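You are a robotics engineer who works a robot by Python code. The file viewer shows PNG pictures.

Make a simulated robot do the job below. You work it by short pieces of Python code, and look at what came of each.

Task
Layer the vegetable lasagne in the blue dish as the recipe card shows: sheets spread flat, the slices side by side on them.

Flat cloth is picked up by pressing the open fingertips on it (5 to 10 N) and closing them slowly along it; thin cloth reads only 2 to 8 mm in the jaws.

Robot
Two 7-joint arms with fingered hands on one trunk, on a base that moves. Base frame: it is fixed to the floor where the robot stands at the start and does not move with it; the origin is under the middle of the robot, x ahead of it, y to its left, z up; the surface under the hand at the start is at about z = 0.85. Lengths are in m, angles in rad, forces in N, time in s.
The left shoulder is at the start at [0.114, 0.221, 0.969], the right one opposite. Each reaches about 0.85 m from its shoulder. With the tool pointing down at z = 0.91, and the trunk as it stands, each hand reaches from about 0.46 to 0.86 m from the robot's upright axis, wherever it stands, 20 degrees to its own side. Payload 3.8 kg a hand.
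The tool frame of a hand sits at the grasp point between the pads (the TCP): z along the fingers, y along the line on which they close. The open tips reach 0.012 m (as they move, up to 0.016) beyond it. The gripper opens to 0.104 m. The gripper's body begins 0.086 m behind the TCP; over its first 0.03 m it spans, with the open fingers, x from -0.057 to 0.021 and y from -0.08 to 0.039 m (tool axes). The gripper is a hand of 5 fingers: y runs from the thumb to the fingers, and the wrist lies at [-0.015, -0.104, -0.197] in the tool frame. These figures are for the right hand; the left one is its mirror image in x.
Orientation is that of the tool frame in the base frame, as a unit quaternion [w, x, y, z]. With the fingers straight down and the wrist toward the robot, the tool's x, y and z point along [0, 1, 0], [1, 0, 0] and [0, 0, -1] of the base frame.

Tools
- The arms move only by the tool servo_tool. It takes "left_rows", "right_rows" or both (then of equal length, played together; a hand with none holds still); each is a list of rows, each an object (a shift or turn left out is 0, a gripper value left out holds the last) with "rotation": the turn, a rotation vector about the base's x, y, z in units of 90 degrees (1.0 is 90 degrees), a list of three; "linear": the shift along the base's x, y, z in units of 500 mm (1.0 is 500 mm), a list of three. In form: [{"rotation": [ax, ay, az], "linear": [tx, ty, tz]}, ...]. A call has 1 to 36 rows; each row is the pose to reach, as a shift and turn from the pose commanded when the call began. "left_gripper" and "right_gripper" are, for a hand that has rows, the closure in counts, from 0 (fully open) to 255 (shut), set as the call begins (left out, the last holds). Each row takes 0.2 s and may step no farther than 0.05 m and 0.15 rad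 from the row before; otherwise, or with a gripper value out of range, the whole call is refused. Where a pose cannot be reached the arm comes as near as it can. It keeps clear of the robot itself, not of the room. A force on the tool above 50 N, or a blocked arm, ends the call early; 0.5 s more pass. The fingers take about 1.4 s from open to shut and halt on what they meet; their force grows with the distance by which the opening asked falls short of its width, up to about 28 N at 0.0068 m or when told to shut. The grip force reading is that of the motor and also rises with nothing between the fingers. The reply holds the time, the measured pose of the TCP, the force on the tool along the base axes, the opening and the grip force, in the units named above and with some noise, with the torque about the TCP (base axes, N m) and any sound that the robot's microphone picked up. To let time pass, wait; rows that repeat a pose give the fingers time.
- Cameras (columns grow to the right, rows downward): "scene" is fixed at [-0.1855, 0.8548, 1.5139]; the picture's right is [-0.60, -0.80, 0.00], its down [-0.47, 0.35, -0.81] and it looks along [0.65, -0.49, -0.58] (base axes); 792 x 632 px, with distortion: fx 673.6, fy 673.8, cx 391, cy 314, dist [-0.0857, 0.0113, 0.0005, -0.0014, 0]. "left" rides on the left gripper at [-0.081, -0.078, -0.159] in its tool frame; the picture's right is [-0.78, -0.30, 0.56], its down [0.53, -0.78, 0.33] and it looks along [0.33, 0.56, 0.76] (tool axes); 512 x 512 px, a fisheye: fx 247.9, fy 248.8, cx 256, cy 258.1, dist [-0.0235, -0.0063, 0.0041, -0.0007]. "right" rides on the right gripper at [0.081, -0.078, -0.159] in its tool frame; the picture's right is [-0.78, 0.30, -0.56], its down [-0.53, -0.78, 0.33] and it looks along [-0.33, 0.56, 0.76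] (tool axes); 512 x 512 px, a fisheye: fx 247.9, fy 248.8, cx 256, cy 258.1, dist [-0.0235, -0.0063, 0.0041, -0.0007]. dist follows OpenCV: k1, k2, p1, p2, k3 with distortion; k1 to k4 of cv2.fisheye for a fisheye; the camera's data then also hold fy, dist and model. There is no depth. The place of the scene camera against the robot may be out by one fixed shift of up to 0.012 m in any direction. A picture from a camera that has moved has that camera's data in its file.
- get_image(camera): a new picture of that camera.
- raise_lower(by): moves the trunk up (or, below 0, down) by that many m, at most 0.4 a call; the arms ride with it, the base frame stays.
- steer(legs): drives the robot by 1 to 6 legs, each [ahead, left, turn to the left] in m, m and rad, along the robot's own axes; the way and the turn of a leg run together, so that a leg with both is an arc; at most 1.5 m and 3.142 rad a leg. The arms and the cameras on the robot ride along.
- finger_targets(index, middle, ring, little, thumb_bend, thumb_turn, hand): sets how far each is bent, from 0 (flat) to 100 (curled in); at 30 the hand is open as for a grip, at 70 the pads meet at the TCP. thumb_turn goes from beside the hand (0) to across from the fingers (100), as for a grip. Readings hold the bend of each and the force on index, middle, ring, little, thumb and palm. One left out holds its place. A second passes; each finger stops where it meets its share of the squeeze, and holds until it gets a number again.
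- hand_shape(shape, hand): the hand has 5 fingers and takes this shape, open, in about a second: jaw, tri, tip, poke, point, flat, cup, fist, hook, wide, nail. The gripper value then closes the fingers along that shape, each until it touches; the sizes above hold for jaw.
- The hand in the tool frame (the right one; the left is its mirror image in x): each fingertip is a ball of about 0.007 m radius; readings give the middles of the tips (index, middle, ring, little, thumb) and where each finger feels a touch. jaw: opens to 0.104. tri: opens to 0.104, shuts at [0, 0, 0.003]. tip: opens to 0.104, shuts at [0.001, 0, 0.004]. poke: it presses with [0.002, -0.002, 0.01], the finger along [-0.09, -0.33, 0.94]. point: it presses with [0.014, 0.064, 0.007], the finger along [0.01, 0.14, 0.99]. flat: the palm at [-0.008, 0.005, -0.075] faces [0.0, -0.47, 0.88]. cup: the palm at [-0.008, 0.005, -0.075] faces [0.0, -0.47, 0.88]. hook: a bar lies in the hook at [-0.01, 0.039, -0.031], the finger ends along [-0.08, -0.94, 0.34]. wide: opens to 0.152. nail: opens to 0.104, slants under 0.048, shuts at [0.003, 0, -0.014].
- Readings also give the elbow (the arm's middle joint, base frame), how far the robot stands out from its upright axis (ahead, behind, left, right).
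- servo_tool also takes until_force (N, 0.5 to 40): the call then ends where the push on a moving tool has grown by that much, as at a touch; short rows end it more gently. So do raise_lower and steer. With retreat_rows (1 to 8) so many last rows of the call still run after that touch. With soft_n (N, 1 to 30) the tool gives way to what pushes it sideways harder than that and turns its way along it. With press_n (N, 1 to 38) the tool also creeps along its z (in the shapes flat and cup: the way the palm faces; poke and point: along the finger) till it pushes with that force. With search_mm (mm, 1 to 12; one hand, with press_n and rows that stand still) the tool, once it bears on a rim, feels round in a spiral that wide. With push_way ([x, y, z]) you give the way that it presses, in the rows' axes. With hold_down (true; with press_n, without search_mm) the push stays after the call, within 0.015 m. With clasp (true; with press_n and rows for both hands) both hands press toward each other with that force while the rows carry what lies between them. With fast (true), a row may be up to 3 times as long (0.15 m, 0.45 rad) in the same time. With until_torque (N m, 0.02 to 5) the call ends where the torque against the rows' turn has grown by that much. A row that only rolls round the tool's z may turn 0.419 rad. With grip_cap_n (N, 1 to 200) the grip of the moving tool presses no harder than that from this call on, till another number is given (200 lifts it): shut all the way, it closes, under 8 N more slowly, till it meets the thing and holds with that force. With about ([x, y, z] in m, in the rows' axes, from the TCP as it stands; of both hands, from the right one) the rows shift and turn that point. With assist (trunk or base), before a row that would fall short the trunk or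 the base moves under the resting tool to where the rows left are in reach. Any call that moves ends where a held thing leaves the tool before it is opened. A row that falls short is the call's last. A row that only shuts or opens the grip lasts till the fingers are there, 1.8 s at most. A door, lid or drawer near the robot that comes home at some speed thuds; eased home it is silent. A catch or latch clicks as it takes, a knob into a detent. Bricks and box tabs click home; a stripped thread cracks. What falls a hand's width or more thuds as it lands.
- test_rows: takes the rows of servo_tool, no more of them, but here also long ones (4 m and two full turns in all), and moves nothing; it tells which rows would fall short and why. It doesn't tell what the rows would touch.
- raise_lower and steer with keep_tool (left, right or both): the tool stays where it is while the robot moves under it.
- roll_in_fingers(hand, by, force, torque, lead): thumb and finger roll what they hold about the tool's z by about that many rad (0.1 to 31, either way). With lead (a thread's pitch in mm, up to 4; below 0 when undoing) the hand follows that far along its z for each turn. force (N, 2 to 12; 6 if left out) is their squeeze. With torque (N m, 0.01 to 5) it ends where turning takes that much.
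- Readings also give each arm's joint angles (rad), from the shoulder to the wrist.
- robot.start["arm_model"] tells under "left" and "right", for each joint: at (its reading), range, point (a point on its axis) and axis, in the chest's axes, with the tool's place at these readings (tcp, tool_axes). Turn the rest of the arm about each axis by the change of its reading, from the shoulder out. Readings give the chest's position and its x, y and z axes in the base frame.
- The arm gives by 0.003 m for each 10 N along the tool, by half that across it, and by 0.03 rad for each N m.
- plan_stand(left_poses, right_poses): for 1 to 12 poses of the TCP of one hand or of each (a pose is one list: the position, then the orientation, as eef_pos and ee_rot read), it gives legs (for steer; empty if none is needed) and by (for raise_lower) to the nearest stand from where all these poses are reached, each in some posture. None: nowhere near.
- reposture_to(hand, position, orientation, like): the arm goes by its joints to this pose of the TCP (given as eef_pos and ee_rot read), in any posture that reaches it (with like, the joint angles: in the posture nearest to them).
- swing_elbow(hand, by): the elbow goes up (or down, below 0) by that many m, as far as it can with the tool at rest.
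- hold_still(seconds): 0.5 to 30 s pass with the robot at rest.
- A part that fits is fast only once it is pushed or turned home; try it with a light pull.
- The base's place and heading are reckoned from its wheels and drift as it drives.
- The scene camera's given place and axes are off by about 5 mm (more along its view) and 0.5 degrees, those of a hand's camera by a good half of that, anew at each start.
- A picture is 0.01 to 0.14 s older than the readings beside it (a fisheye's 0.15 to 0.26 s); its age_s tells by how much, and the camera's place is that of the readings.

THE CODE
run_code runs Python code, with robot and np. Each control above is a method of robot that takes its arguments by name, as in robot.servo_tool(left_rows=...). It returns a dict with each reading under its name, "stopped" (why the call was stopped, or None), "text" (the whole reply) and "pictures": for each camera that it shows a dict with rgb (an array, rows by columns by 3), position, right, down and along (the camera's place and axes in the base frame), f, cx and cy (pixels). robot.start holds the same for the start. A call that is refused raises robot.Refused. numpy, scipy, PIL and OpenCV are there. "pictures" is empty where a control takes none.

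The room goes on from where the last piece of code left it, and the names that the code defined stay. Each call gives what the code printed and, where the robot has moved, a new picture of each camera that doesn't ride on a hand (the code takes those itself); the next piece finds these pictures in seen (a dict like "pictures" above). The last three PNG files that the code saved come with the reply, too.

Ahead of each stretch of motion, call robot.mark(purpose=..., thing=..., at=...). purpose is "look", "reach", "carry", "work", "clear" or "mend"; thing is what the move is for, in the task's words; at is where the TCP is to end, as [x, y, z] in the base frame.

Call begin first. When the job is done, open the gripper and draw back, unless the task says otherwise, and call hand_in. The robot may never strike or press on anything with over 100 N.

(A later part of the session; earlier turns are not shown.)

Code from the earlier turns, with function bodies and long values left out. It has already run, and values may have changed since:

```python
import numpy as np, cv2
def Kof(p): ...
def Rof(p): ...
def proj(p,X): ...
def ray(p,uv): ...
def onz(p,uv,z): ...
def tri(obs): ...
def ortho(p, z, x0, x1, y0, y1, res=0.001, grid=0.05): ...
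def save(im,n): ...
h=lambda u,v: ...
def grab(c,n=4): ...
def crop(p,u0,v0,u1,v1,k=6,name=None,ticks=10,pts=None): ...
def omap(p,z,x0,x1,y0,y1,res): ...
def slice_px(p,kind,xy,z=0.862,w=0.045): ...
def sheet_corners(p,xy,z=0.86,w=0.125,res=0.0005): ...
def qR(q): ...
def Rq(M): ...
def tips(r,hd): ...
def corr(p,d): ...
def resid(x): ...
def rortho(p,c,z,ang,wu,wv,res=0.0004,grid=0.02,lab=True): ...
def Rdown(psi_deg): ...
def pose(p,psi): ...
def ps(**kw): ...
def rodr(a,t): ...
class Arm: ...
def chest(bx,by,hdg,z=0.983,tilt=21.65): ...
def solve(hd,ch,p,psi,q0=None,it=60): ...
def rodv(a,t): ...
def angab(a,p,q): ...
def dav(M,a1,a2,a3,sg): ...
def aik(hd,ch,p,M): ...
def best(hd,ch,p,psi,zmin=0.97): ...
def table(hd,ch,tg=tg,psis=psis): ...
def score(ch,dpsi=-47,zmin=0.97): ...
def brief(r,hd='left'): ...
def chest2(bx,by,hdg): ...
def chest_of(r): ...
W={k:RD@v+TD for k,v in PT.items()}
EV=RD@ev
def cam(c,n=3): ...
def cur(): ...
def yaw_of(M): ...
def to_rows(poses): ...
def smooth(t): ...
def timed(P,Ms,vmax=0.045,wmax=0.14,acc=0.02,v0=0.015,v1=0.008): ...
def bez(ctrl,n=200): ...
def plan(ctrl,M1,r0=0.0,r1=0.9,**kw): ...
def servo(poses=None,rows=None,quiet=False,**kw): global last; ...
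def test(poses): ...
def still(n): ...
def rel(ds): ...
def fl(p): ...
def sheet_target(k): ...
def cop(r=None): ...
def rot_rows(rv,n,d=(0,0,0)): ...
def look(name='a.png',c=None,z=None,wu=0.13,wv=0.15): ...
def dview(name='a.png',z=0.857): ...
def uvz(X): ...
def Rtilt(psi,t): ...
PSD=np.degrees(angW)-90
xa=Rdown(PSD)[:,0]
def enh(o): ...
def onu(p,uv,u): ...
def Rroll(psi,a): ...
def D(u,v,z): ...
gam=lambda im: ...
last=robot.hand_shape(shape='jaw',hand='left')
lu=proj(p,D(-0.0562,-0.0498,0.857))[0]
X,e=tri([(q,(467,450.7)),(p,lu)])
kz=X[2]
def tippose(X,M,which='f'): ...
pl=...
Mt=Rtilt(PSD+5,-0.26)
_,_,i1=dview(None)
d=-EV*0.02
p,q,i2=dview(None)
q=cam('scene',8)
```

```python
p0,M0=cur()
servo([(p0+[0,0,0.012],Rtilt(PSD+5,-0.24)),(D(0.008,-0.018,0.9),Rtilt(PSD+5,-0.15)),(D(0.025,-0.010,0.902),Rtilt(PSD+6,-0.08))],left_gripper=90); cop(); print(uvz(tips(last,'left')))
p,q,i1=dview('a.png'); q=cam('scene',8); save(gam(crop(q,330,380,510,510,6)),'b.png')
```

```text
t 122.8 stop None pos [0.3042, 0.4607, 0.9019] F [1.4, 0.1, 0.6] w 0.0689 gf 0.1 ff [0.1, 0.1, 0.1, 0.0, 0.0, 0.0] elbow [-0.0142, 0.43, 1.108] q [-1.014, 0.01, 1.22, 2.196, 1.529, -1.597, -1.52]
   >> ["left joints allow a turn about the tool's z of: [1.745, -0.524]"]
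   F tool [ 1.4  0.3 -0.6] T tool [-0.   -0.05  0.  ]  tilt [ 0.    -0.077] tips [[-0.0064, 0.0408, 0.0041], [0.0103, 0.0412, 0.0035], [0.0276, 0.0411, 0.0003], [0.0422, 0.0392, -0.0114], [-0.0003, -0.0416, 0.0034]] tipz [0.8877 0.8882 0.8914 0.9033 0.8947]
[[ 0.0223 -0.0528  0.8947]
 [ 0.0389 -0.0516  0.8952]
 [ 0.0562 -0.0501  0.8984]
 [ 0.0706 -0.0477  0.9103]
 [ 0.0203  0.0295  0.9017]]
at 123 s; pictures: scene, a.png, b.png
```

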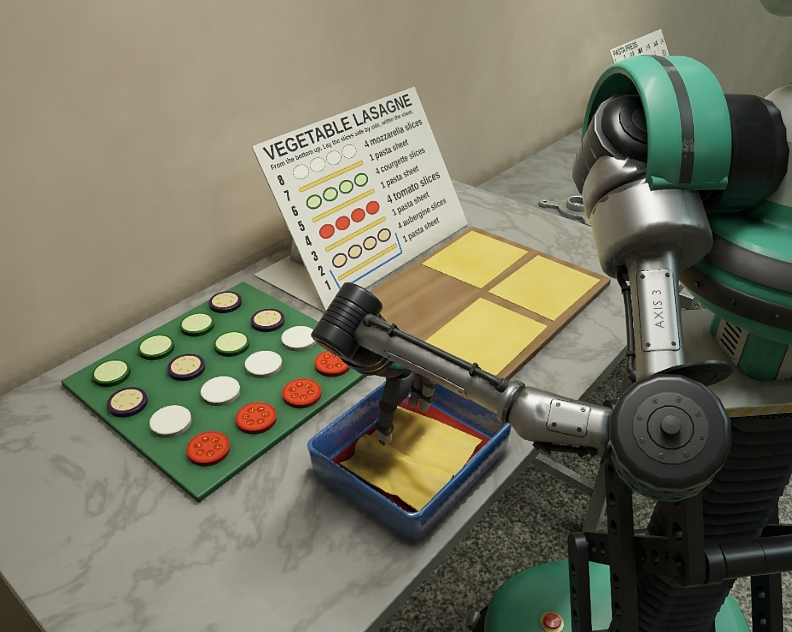

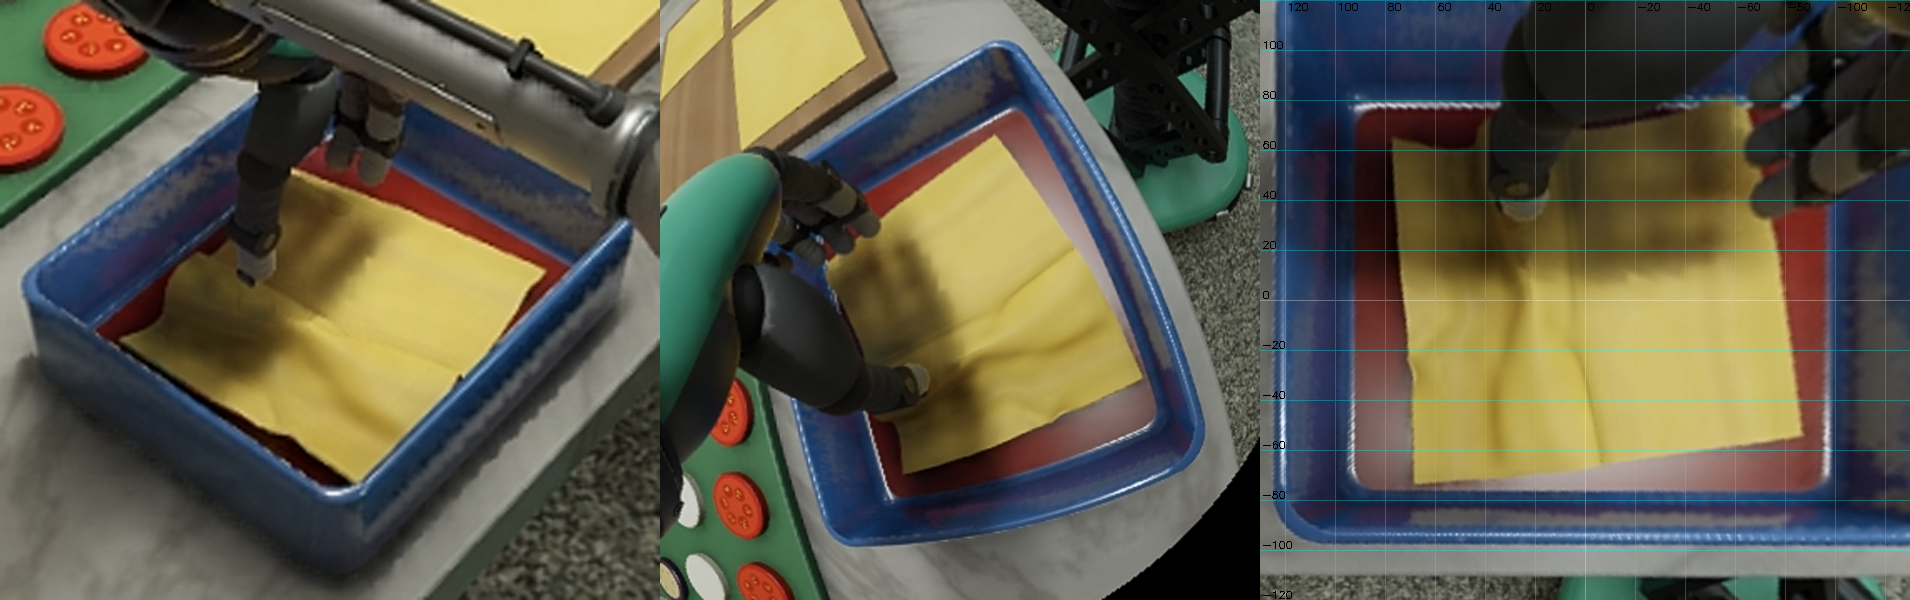

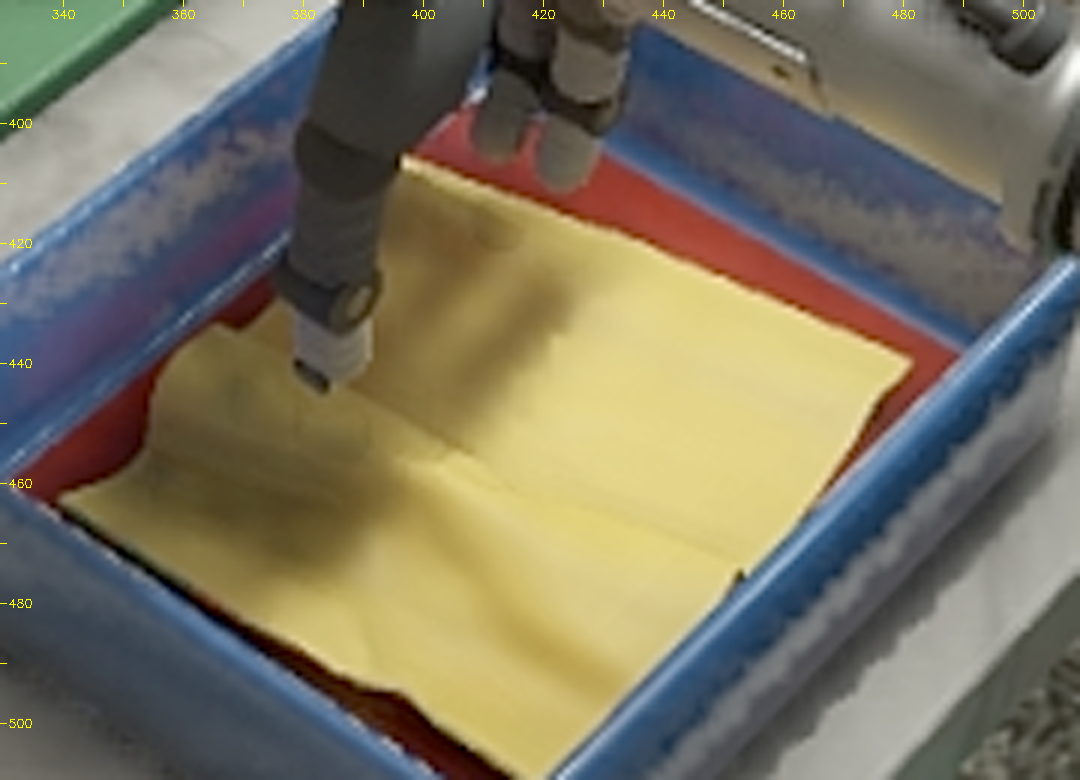

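```python
import inspect
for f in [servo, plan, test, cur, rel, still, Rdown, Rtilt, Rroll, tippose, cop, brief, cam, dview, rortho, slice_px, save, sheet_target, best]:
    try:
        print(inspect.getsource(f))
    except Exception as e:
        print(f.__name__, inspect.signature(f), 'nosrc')
p,q,im=dview('s0',0.859)
print(W)
print(brief(last) if False else '')
```

```text
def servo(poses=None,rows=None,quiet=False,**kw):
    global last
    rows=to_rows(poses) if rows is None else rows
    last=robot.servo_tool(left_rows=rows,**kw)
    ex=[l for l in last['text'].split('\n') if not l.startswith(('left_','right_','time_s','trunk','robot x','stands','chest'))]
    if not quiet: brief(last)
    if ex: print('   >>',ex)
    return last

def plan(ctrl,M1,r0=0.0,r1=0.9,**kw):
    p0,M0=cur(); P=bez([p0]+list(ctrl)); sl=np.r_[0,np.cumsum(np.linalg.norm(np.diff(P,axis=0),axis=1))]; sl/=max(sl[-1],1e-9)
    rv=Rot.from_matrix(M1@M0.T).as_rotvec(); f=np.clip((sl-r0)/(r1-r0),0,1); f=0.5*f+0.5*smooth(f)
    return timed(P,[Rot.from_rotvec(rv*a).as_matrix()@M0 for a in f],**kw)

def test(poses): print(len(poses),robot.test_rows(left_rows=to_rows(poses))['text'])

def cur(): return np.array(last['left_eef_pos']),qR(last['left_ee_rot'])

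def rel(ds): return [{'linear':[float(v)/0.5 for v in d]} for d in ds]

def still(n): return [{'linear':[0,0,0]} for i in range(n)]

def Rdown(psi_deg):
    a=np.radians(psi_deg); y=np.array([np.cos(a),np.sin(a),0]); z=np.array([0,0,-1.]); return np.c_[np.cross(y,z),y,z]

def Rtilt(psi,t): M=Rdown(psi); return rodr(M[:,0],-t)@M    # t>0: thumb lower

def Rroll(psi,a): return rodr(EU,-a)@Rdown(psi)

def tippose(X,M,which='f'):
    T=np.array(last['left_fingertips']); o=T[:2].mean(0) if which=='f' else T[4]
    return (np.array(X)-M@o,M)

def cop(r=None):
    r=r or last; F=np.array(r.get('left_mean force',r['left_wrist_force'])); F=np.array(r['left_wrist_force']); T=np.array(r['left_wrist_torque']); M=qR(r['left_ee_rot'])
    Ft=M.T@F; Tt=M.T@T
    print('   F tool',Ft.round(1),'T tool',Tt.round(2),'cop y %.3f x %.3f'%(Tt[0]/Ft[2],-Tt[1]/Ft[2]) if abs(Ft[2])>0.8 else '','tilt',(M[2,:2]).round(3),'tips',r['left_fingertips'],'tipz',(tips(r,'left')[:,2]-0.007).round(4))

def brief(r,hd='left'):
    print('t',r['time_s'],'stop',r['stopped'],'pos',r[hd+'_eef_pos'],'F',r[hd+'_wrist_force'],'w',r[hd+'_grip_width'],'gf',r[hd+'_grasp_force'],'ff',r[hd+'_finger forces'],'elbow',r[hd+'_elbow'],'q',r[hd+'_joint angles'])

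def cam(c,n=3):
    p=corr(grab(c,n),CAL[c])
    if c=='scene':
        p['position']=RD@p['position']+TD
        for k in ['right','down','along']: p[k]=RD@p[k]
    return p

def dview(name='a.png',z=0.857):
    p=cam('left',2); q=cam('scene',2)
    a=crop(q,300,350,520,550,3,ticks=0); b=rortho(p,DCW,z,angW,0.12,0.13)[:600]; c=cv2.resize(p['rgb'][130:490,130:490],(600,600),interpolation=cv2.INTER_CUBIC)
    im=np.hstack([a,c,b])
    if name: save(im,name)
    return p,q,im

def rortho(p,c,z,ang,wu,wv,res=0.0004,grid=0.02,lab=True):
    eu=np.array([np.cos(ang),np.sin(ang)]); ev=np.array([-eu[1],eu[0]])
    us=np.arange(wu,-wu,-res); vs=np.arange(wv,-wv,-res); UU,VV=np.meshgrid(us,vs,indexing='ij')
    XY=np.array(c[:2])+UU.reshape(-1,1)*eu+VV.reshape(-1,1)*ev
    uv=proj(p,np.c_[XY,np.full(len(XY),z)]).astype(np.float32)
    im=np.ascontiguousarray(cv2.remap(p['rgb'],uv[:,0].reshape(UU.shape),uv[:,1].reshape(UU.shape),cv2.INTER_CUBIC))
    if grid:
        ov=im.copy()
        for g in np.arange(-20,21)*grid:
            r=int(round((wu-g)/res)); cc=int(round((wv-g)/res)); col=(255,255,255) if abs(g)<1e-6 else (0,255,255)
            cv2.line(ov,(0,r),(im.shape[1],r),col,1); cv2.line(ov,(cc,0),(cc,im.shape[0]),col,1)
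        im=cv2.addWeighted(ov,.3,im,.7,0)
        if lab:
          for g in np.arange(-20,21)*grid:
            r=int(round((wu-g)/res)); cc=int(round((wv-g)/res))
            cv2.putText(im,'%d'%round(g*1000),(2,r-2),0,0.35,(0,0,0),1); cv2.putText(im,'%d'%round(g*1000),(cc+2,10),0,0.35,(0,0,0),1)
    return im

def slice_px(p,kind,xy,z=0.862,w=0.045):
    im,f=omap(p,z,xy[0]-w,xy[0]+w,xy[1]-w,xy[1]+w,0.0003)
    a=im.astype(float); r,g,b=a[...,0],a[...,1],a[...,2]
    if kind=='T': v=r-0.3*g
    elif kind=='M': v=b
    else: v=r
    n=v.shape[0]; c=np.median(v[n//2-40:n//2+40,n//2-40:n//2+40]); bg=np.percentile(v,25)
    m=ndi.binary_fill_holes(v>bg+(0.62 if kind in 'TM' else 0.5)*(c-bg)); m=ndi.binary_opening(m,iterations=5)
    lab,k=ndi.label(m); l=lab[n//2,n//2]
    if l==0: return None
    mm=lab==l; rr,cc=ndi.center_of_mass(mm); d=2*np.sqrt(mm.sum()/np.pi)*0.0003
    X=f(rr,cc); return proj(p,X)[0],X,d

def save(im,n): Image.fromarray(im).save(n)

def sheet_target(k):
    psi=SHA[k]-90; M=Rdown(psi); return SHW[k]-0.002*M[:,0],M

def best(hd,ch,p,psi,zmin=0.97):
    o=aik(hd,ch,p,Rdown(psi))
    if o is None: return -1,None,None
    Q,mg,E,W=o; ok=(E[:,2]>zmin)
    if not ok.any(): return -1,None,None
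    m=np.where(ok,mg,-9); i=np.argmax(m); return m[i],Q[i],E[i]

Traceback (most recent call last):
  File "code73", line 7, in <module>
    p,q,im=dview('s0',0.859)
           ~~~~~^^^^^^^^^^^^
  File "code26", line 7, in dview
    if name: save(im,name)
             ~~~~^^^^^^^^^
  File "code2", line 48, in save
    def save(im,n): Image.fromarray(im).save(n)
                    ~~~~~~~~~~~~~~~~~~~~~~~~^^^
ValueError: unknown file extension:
at 123 s; pictures: none, as the robot has not moved
```

```python
p,q,im=dview('s0.png',0.859)
save(q['rgb'],'sc.png')
print(W)
print(last['text'])
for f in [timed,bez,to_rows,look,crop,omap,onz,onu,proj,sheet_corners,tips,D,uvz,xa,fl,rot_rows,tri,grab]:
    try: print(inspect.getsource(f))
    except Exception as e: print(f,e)
```

```text
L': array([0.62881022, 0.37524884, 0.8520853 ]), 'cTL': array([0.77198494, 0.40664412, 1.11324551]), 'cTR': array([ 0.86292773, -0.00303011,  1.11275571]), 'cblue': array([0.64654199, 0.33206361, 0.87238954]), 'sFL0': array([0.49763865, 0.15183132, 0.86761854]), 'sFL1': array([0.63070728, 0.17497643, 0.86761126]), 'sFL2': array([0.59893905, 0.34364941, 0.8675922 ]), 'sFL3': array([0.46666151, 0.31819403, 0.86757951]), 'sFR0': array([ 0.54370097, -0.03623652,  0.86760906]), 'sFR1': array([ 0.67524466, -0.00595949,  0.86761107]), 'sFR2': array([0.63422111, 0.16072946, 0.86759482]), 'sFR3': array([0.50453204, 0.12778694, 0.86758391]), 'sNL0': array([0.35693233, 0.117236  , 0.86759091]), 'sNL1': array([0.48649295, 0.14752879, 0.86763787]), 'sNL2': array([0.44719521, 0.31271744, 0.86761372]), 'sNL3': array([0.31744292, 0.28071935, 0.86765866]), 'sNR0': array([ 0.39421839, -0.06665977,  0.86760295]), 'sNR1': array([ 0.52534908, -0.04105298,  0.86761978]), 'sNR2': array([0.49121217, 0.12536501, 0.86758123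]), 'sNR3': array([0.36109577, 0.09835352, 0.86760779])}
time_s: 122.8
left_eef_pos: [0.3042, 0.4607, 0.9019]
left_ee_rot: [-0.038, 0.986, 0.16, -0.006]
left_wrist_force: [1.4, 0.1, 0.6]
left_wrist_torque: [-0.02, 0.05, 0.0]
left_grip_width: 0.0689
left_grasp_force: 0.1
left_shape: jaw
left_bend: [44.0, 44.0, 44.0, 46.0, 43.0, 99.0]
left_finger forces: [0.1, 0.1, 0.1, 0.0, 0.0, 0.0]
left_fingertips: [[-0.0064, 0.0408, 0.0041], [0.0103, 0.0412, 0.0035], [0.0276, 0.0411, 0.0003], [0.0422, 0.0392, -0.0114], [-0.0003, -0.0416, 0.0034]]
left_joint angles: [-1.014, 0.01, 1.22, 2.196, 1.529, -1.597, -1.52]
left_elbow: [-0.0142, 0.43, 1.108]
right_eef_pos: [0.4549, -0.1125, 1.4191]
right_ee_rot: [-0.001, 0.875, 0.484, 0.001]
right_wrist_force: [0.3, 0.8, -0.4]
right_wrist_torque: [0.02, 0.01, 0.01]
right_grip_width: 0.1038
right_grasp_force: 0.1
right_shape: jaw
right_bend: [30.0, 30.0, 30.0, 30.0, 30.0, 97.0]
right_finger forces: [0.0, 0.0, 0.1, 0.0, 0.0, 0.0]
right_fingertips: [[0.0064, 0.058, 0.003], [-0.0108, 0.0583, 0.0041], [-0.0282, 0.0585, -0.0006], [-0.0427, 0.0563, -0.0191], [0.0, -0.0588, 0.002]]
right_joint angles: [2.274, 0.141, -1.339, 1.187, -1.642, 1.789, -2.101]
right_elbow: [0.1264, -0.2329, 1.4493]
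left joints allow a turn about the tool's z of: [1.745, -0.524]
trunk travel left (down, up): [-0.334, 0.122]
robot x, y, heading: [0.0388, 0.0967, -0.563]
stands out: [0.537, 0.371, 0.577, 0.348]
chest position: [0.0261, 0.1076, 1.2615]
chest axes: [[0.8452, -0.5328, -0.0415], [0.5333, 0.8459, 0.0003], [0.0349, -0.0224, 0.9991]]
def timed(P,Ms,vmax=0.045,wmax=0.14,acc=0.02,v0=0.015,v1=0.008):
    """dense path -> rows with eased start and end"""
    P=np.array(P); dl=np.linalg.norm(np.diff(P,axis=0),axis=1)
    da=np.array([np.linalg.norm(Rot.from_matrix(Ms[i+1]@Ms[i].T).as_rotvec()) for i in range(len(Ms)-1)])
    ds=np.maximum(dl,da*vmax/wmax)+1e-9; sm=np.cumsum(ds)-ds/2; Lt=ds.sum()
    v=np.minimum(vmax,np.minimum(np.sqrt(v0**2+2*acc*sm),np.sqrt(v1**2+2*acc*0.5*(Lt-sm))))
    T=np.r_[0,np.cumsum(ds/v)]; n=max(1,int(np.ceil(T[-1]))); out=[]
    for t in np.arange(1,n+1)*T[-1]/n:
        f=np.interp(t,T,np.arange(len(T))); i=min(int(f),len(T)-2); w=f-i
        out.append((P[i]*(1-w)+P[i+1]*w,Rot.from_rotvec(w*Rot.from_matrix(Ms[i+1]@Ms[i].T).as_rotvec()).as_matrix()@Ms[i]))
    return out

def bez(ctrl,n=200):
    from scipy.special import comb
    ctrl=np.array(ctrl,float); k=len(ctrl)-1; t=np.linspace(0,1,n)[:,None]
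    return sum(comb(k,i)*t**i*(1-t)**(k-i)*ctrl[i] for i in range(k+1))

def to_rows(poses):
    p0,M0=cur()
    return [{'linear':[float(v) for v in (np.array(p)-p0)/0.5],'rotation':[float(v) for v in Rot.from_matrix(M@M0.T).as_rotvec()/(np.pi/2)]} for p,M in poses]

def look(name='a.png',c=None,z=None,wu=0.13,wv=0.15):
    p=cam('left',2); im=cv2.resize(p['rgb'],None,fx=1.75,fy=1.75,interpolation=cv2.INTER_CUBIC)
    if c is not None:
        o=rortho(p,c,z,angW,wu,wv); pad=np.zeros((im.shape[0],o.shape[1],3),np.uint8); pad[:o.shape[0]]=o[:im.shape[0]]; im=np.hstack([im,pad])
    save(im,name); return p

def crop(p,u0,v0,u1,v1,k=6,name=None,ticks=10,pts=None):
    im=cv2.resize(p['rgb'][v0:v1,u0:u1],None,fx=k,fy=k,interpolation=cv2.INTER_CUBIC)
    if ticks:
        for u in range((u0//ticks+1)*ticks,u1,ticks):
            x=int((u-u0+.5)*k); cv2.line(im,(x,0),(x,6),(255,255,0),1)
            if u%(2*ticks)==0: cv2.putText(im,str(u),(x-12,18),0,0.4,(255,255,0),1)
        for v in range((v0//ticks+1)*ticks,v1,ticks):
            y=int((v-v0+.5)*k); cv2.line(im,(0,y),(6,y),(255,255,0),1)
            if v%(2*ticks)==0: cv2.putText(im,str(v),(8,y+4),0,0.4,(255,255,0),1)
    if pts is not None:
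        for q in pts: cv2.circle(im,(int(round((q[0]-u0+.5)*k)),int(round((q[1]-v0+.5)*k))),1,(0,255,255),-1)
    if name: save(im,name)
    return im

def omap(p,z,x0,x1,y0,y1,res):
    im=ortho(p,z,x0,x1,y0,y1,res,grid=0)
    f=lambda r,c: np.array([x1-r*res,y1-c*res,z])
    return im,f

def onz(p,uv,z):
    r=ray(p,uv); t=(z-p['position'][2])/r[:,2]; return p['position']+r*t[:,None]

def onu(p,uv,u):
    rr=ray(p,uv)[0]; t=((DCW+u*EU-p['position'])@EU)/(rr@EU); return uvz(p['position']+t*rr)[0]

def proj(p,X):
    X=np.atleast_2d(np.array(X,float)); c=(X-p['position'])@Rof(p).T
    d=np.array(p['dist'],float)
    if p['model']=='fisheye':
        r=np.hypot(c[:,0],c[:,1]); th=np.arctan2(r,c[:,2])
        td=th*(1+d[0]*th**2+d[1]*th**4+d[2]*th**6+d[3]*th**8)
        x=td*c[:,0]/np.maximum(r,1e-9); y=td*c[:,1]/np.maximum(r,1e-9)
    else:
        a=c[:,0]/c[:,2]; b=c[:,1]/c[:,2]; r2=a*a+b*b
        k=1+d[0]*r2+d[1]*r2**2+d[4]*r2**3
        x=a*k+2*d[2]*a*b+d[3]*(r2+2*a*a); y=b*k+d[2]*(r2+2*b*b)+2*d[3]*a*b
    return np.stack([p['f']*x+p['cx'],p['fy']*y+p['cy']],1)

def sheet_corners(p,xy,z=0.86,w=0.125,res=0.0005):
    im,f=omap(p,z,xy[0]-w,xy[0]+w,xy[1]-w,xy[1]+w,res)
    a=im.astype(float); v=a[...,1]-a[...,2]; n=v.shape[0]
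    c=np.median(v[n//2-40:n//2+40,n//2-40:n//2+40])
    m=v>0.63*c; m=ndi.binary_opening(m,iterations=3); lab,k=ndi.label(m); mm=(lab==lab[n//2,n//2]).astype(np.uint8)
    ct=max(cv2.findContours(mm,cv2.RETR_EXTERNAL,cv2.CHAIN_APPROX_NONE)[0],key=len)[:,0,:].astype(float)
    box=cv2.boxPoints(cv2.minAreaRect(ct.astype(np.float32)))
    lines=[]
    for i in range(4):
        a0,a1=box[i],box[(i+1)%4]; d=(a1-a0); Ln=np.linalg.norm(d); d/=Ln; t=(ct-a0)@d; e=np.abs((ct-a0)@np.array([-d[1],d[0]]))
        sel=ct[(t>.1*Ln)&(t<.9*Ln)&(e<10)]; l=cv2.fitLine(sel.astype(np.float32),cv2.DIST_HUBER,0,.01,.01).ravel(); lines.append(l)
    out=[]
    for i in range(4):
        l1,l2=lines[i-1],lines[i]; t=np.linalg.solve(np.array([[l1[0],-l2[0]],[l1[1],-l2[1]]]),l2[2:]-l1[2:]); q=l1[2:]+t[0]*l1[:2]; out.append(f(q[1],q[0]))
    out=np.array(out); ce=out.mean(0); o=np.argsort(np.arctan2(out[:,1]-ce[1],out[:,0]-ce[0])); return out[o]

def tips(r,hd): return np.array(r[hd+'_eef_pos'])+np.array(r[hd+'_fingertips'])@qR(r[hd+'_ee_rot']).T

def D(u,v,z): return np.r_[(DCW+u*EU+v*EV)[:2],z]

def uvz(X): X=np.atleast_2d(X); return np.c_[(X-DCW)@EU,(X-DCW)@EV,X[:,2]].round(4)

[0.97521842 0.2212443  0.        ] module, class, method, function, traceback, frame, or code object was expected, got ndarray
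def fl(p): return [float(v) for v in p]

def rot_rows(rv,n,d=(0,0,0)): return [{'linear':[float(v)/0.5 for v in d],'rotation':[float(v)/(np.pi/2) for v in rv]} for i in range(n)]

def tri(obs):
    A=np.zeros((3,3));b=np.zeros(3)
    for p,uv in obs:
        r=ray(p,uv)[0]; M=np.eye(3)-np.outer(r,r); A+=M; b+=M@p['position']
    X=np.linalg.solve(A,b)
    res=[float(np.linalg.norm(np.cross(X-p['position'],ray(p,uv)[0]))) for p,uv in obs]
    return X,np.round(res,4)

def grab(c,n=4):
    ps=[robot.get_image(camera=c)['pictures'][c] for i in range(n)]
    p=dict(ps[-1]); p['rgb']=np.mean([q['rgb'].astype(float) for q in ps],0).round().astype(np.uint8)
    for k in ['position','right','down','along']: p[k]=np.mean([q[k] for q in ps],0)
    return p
at 123 s; pictures: s0.png, sc.png
```

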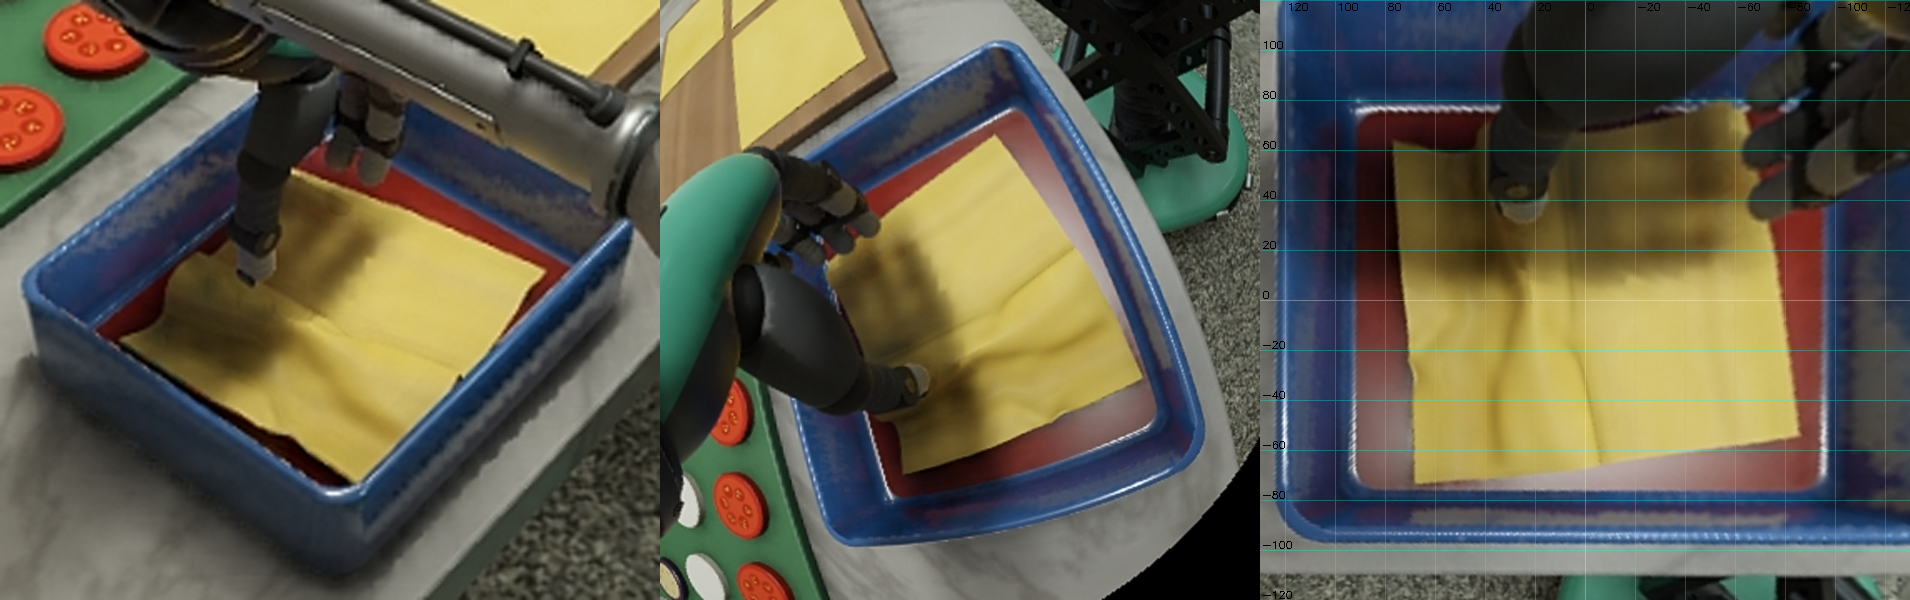

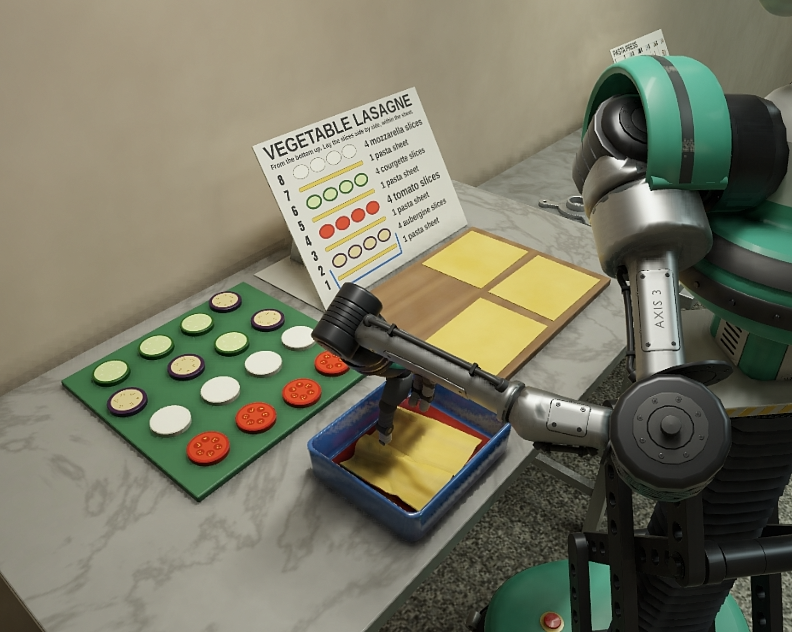

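```python
q=cam('scene',8); p=cam('left',8)
a=crop(q,330,385,500,520,8,ticks=10); save(a,'a.png')
b=crop(p,215,195,435,430,5,ticks=10); save(b,'b.png')
print(uvz(p['position']),uvz(q['position']))
```

```text
[[-0.0611  0.0403  1.067 ]] [[-0.3721  0.4795  1.5201]]
at 123 s; pictures: a.png, b.png
```

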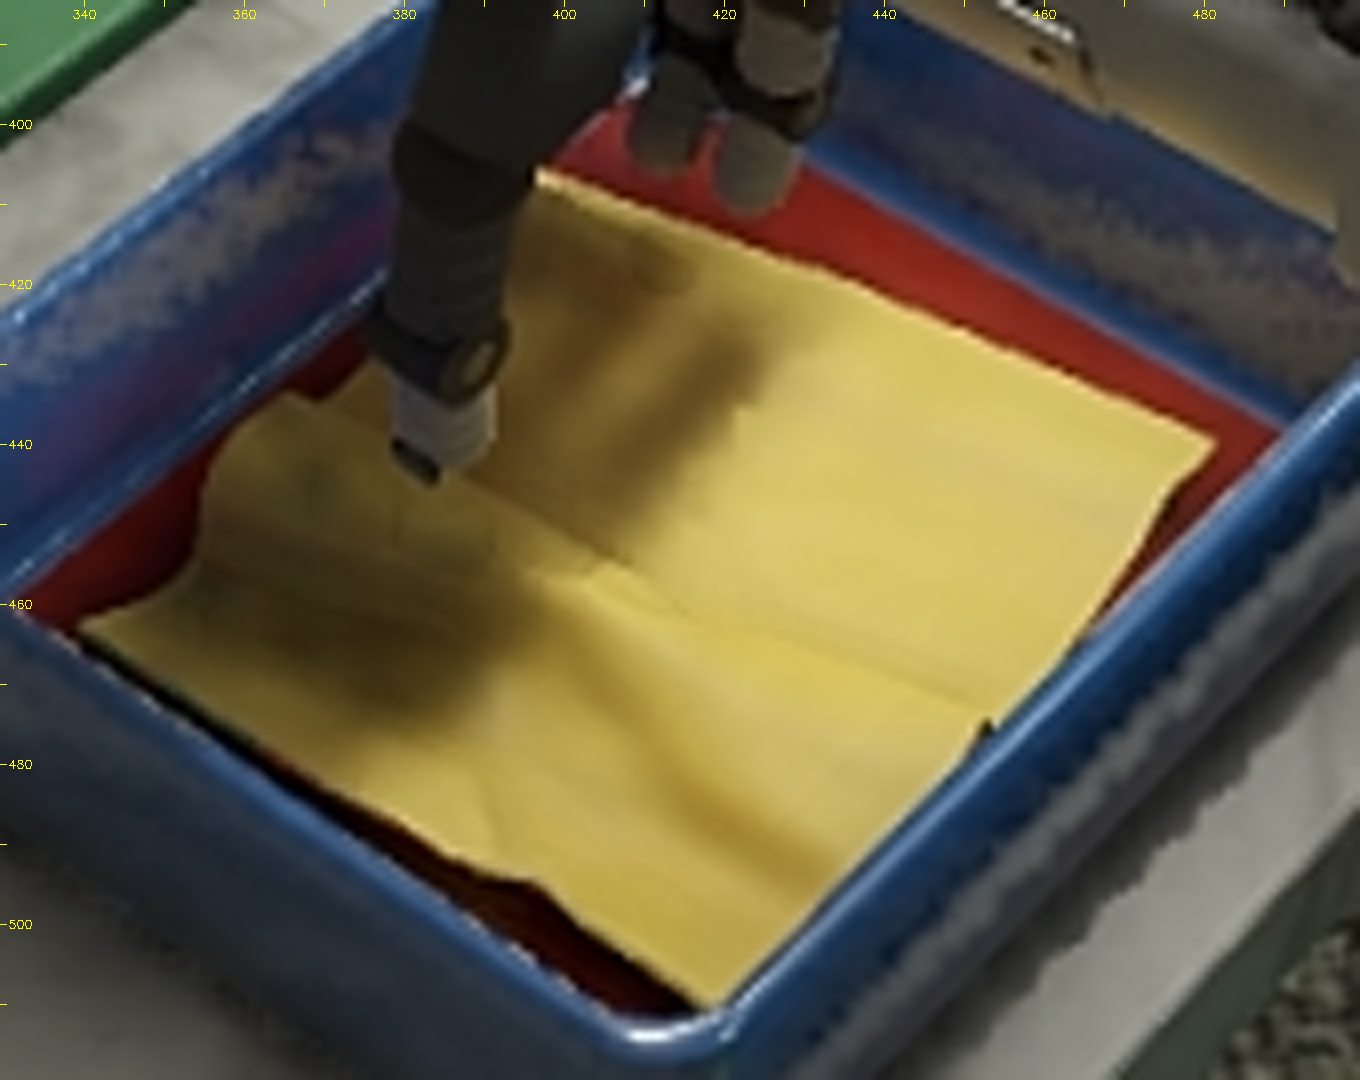

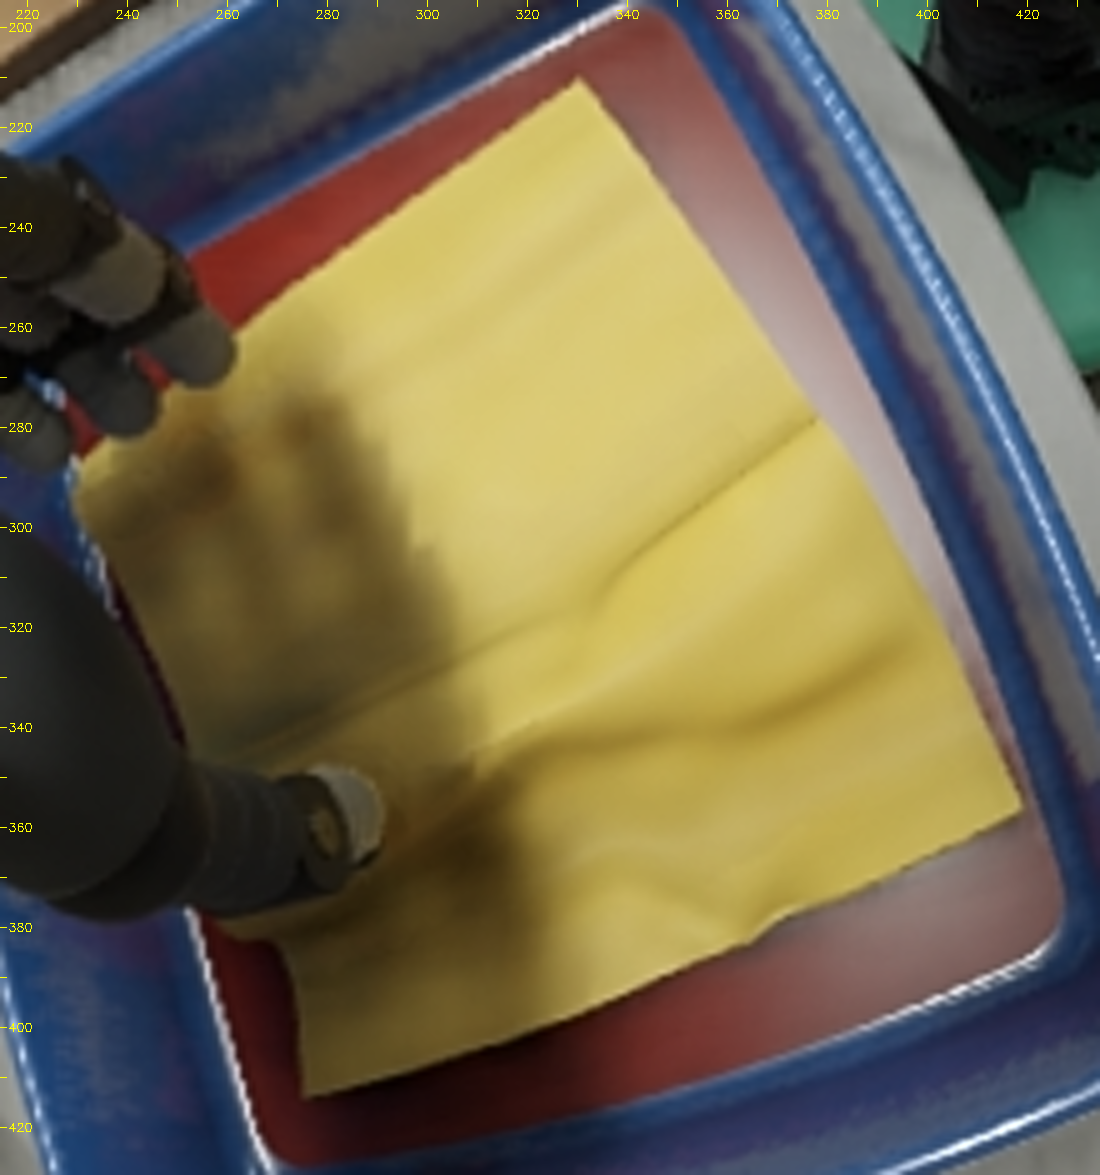

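```python
for n,s,h in [('n-v',(481.5,439.5),(330.5,209.7)),('f-v',(396.5,405.5),(228.5,290)),('f+v',(339,462.5),(275.5,414)),('f ridge',(357.5,441),(258,380)),('f foot',(353.5,455),(271,385)),('n notch',(452.5,474),(378.5,278)),('edge kink',(395.5,494.5),(368,380.5))]:
    X,r=tri([(q,s),(p,h)]); print(n,uvz(X),r)
print(uvz(onz(p,(419,356.5),0.859)))
```

```text
n-v [[-0.0542 -0.0861  0.8579]] [0.0007 0.0007]
f-v [[ 0.0742 -0.0589  0.8635]] [0.0014 0.0014]
f+v [[0.057  0.075  0.8697]] [0.0001 0.0001]
f ridge [[0.0574 0.0394 0.8805]] [0.0005 0.0005]
f foot [[0.0582 0.0473 0.8601]] [0.0005 0.0005]
n notch [[-0.0652 -0.0034  0.8691]] [0.0005 0.0005]
edge kink [[-0.0299  0.068   0.8691]] [0.001 0.001]
[[-0.0731  0.0684  0.859 ]]
at 123 s; pictures: none, as the robot has not moved
```

```python
robot.mark(purpose='work',thing='pasta sheet',at=fl(D(0.025,0.013,0.869)))
M=Rtilt(PSD+3,0.004)
pl=plan([D(0.025,0.013,0.897),D(0.025,0.013,0.874)],M,r1=0.7,vmax=0.02)
servo(pl)
servo(rows=still(5),press_n=6,push_way=[0,0,-1]); cop()
p,q,im=dview('a.png',0.859); print(uvz(tips(last,'left')))
```

```text
t 124.0 stop None pos [0.3, 0.4861, 0.8718] F [0.6, -0.1, 0.7] w 0.0689 gf 0.0 ff [0.1, 0.1, 0.0, 0.0, 0.1, 0.0] elbow [-0.0074, 0.4383, 1.1019] q [-0.981, 0.051, 1.201, 1.997, 1.58, -1.616, -1.702]
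   >> ["left joints allow a turn about the tool's z of: [2.094, -0.698]"]
t 125.3 stop None pos [0.2991, 0.4856, 0.8686] F [-0.3, -0.5, 6.0] w 0.0656 gf 0.1 ff [0.0, 0.0, 0.1, 0.0, 0.0, 0.0] elbow [-0.0074, 0.4383, 1.0992] q [-0.976, 0.049, 1.196, 1.988, 1.576, -1.613, -1.71]
   >> ["left joints allow a turn about the tool's z of: [2.094, -0.698]"]
   F tool [-0.4  0.4 -6. ] T tool [-0.22  0.02  0.05] cop y 0.037 x 0.003 tilt [-0.001  0.006] tips [[-0.0064, 0.0408, 0.0041], [0.0103, 0.0412, 0.0035], [0.0276, 0.0411, 0.0003], [0.0422, 0.0392, -0.0114], [0.0, -0.0424, 0.0025]] tipz [0.8577 0.8583 0.8615 0.8732 0.8588]
[[ 0.0211 -0.0277  0.8647]
 [ 0.0378 -0.0272  0.8653]
 [ 0.0551 -0.0261  0.8685]
 [ 0.0695 -0.0233  0.8802]
 [ 0.0228  0.0557  0.8658]]
at 125 s; pictures: scene, a.png
```

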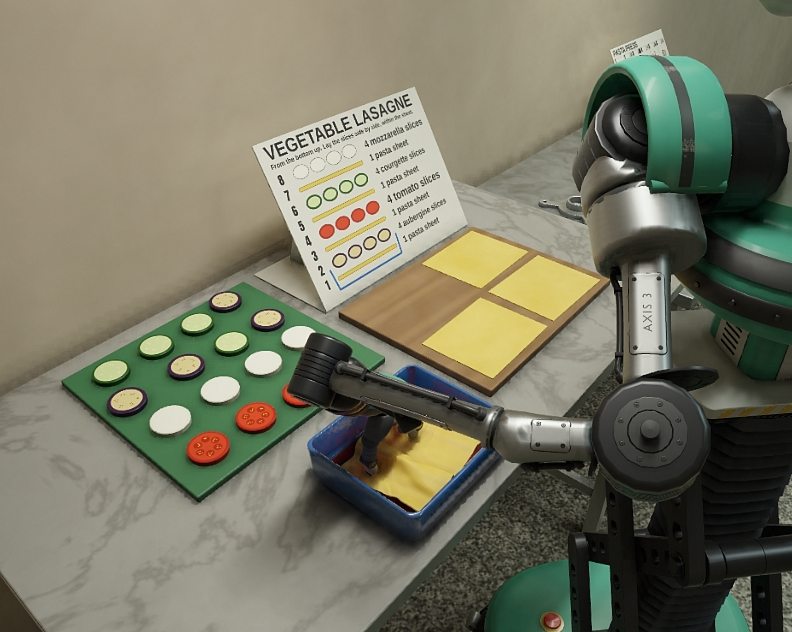

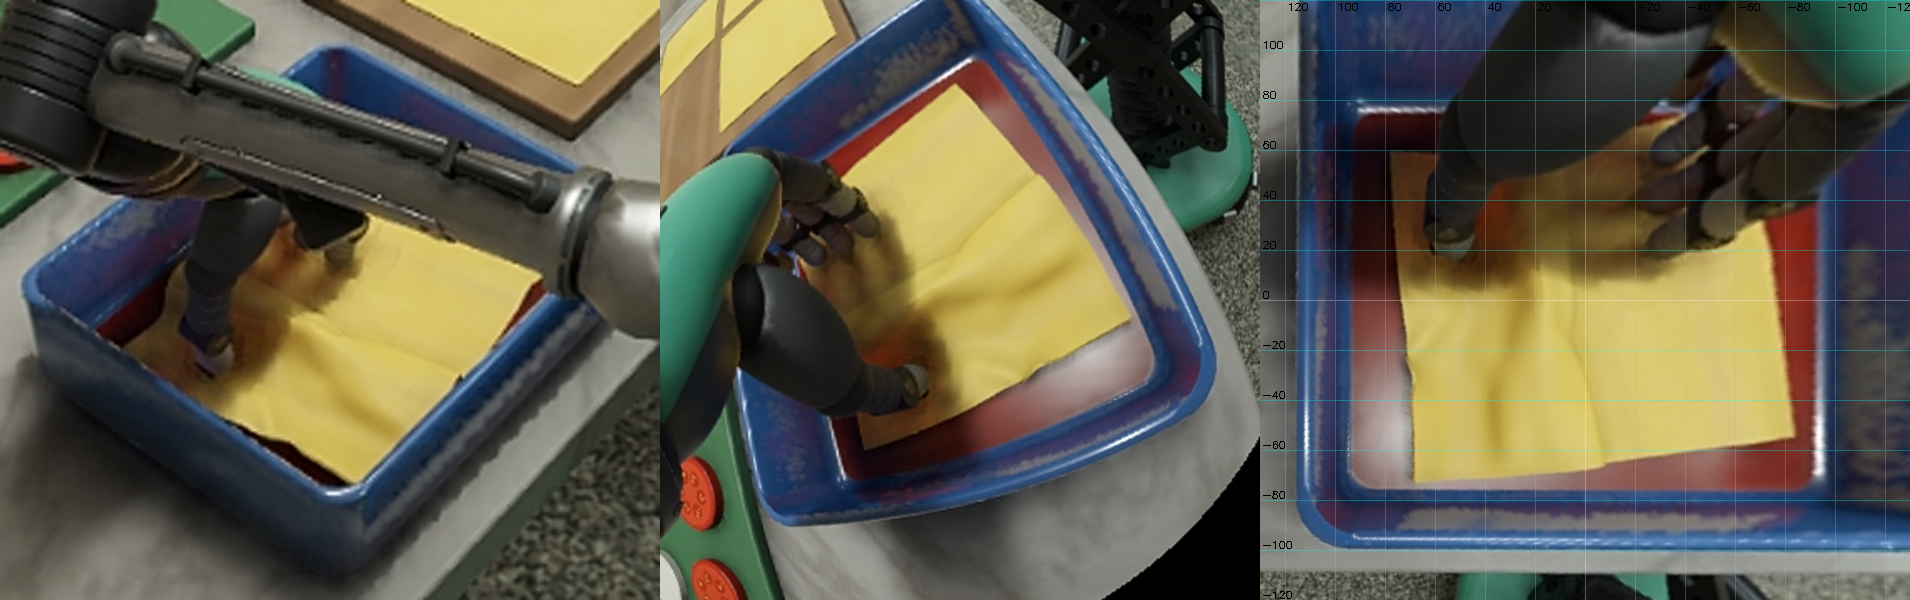

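```python
x=cur()[1][:,0]
servo(rows=rot_rows(-0.016*x,2),press_n=5,push_way=[0,0,-1]); cop()
```

```text
t 125.9 stop None pos [0.3004, 0.4833, 0.8688] F [-0.7, 0.8, 5.9] w 0.0692 gf 0.1 ff [0.0, 0.0, 0.0, 0.0, 0.0, 0.0] elbow [-0.001, 0.4386, 1.098] q [-0.974, 0.051, 1.197, 1.981, 1.585, -1.616, -1.716]
   >> ["left joints allow a turn about the tool's z of: [1.92, -0.698]"]
   F tool [-0.5 -0.9 -5.9] T tool [ 0.25 -0.01 -0.03] cop y -0.043 x -0.002 tilt [-0.     0.016] tips [[-0.0064, 0.0408, 0.0041], [0.0103, 0.0412, 0.0035], [0.0276, 0.0411, 0.0003], [0.0422, 0.0392, -0.0114], [0.0, -0.0414, 0.0033]] tipz [0.8584 0.859  0.8622 0.8738 0.8578]
at 126 s; pictures: scene
```

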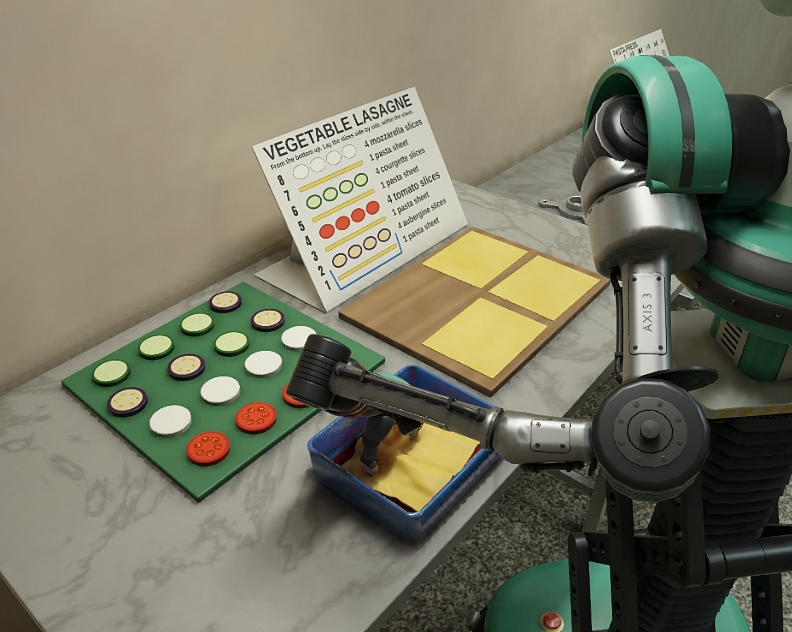

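```python
x=cur()[1][:,0]
servo(rows=rot_rows(0.005*x,6,d=-0.002*EV),press_n=6,push_way=[0,0,-1],left_gripper=32,grip_cap_n=20); cop()
p,q,im=dview('a.png',0.859); print(uvz(tips(last,'left')))
```

```text
t 127.7 stop None pos [0.299, 0.4822, 0.8688] F [0.6, 1.5, 8.5] w 0.0902 gf 3.3 ff [0.1, 0.0, 0.0, 0.0, 0.1, 0.0] elbow [-0.001, 0.4386, 1.098] q [-0.974, 0.047, 1.194, 1.99, 1.578, -1.613, -1.712]
   >> ["left joints allow a turn about the tool's z of: [2.094, -0.698]"]
   F tool [ 1.  -1.2 -8.5] T tool [ 0.24 -0.01  0.01] cop y -0.029 x -0.001 tilt [0.003 0.01 ] tips [[-0.0064, 0.0478, 0.0057], [0.0106, 0.0506, 0.004], [0.027, 0.0463, -0.0004], [0.0425, 0.0477, -0.015], [0.0009, -0.0509, 0.0037]] tipz [0.8566 0.8584 0.8628 0.8774 0.8576]
[[ 0.0208 -0.0381  0.8636]
 [ 0.038  -0.0398  0.8654]
 [ 0.0541 -0.0345  0.8698]
 [ 0.0696 -0.0348  0.8844]
 [ 0.0222  0.0609  0.8646]]
at 128 s; pictures: scene, a.png
```

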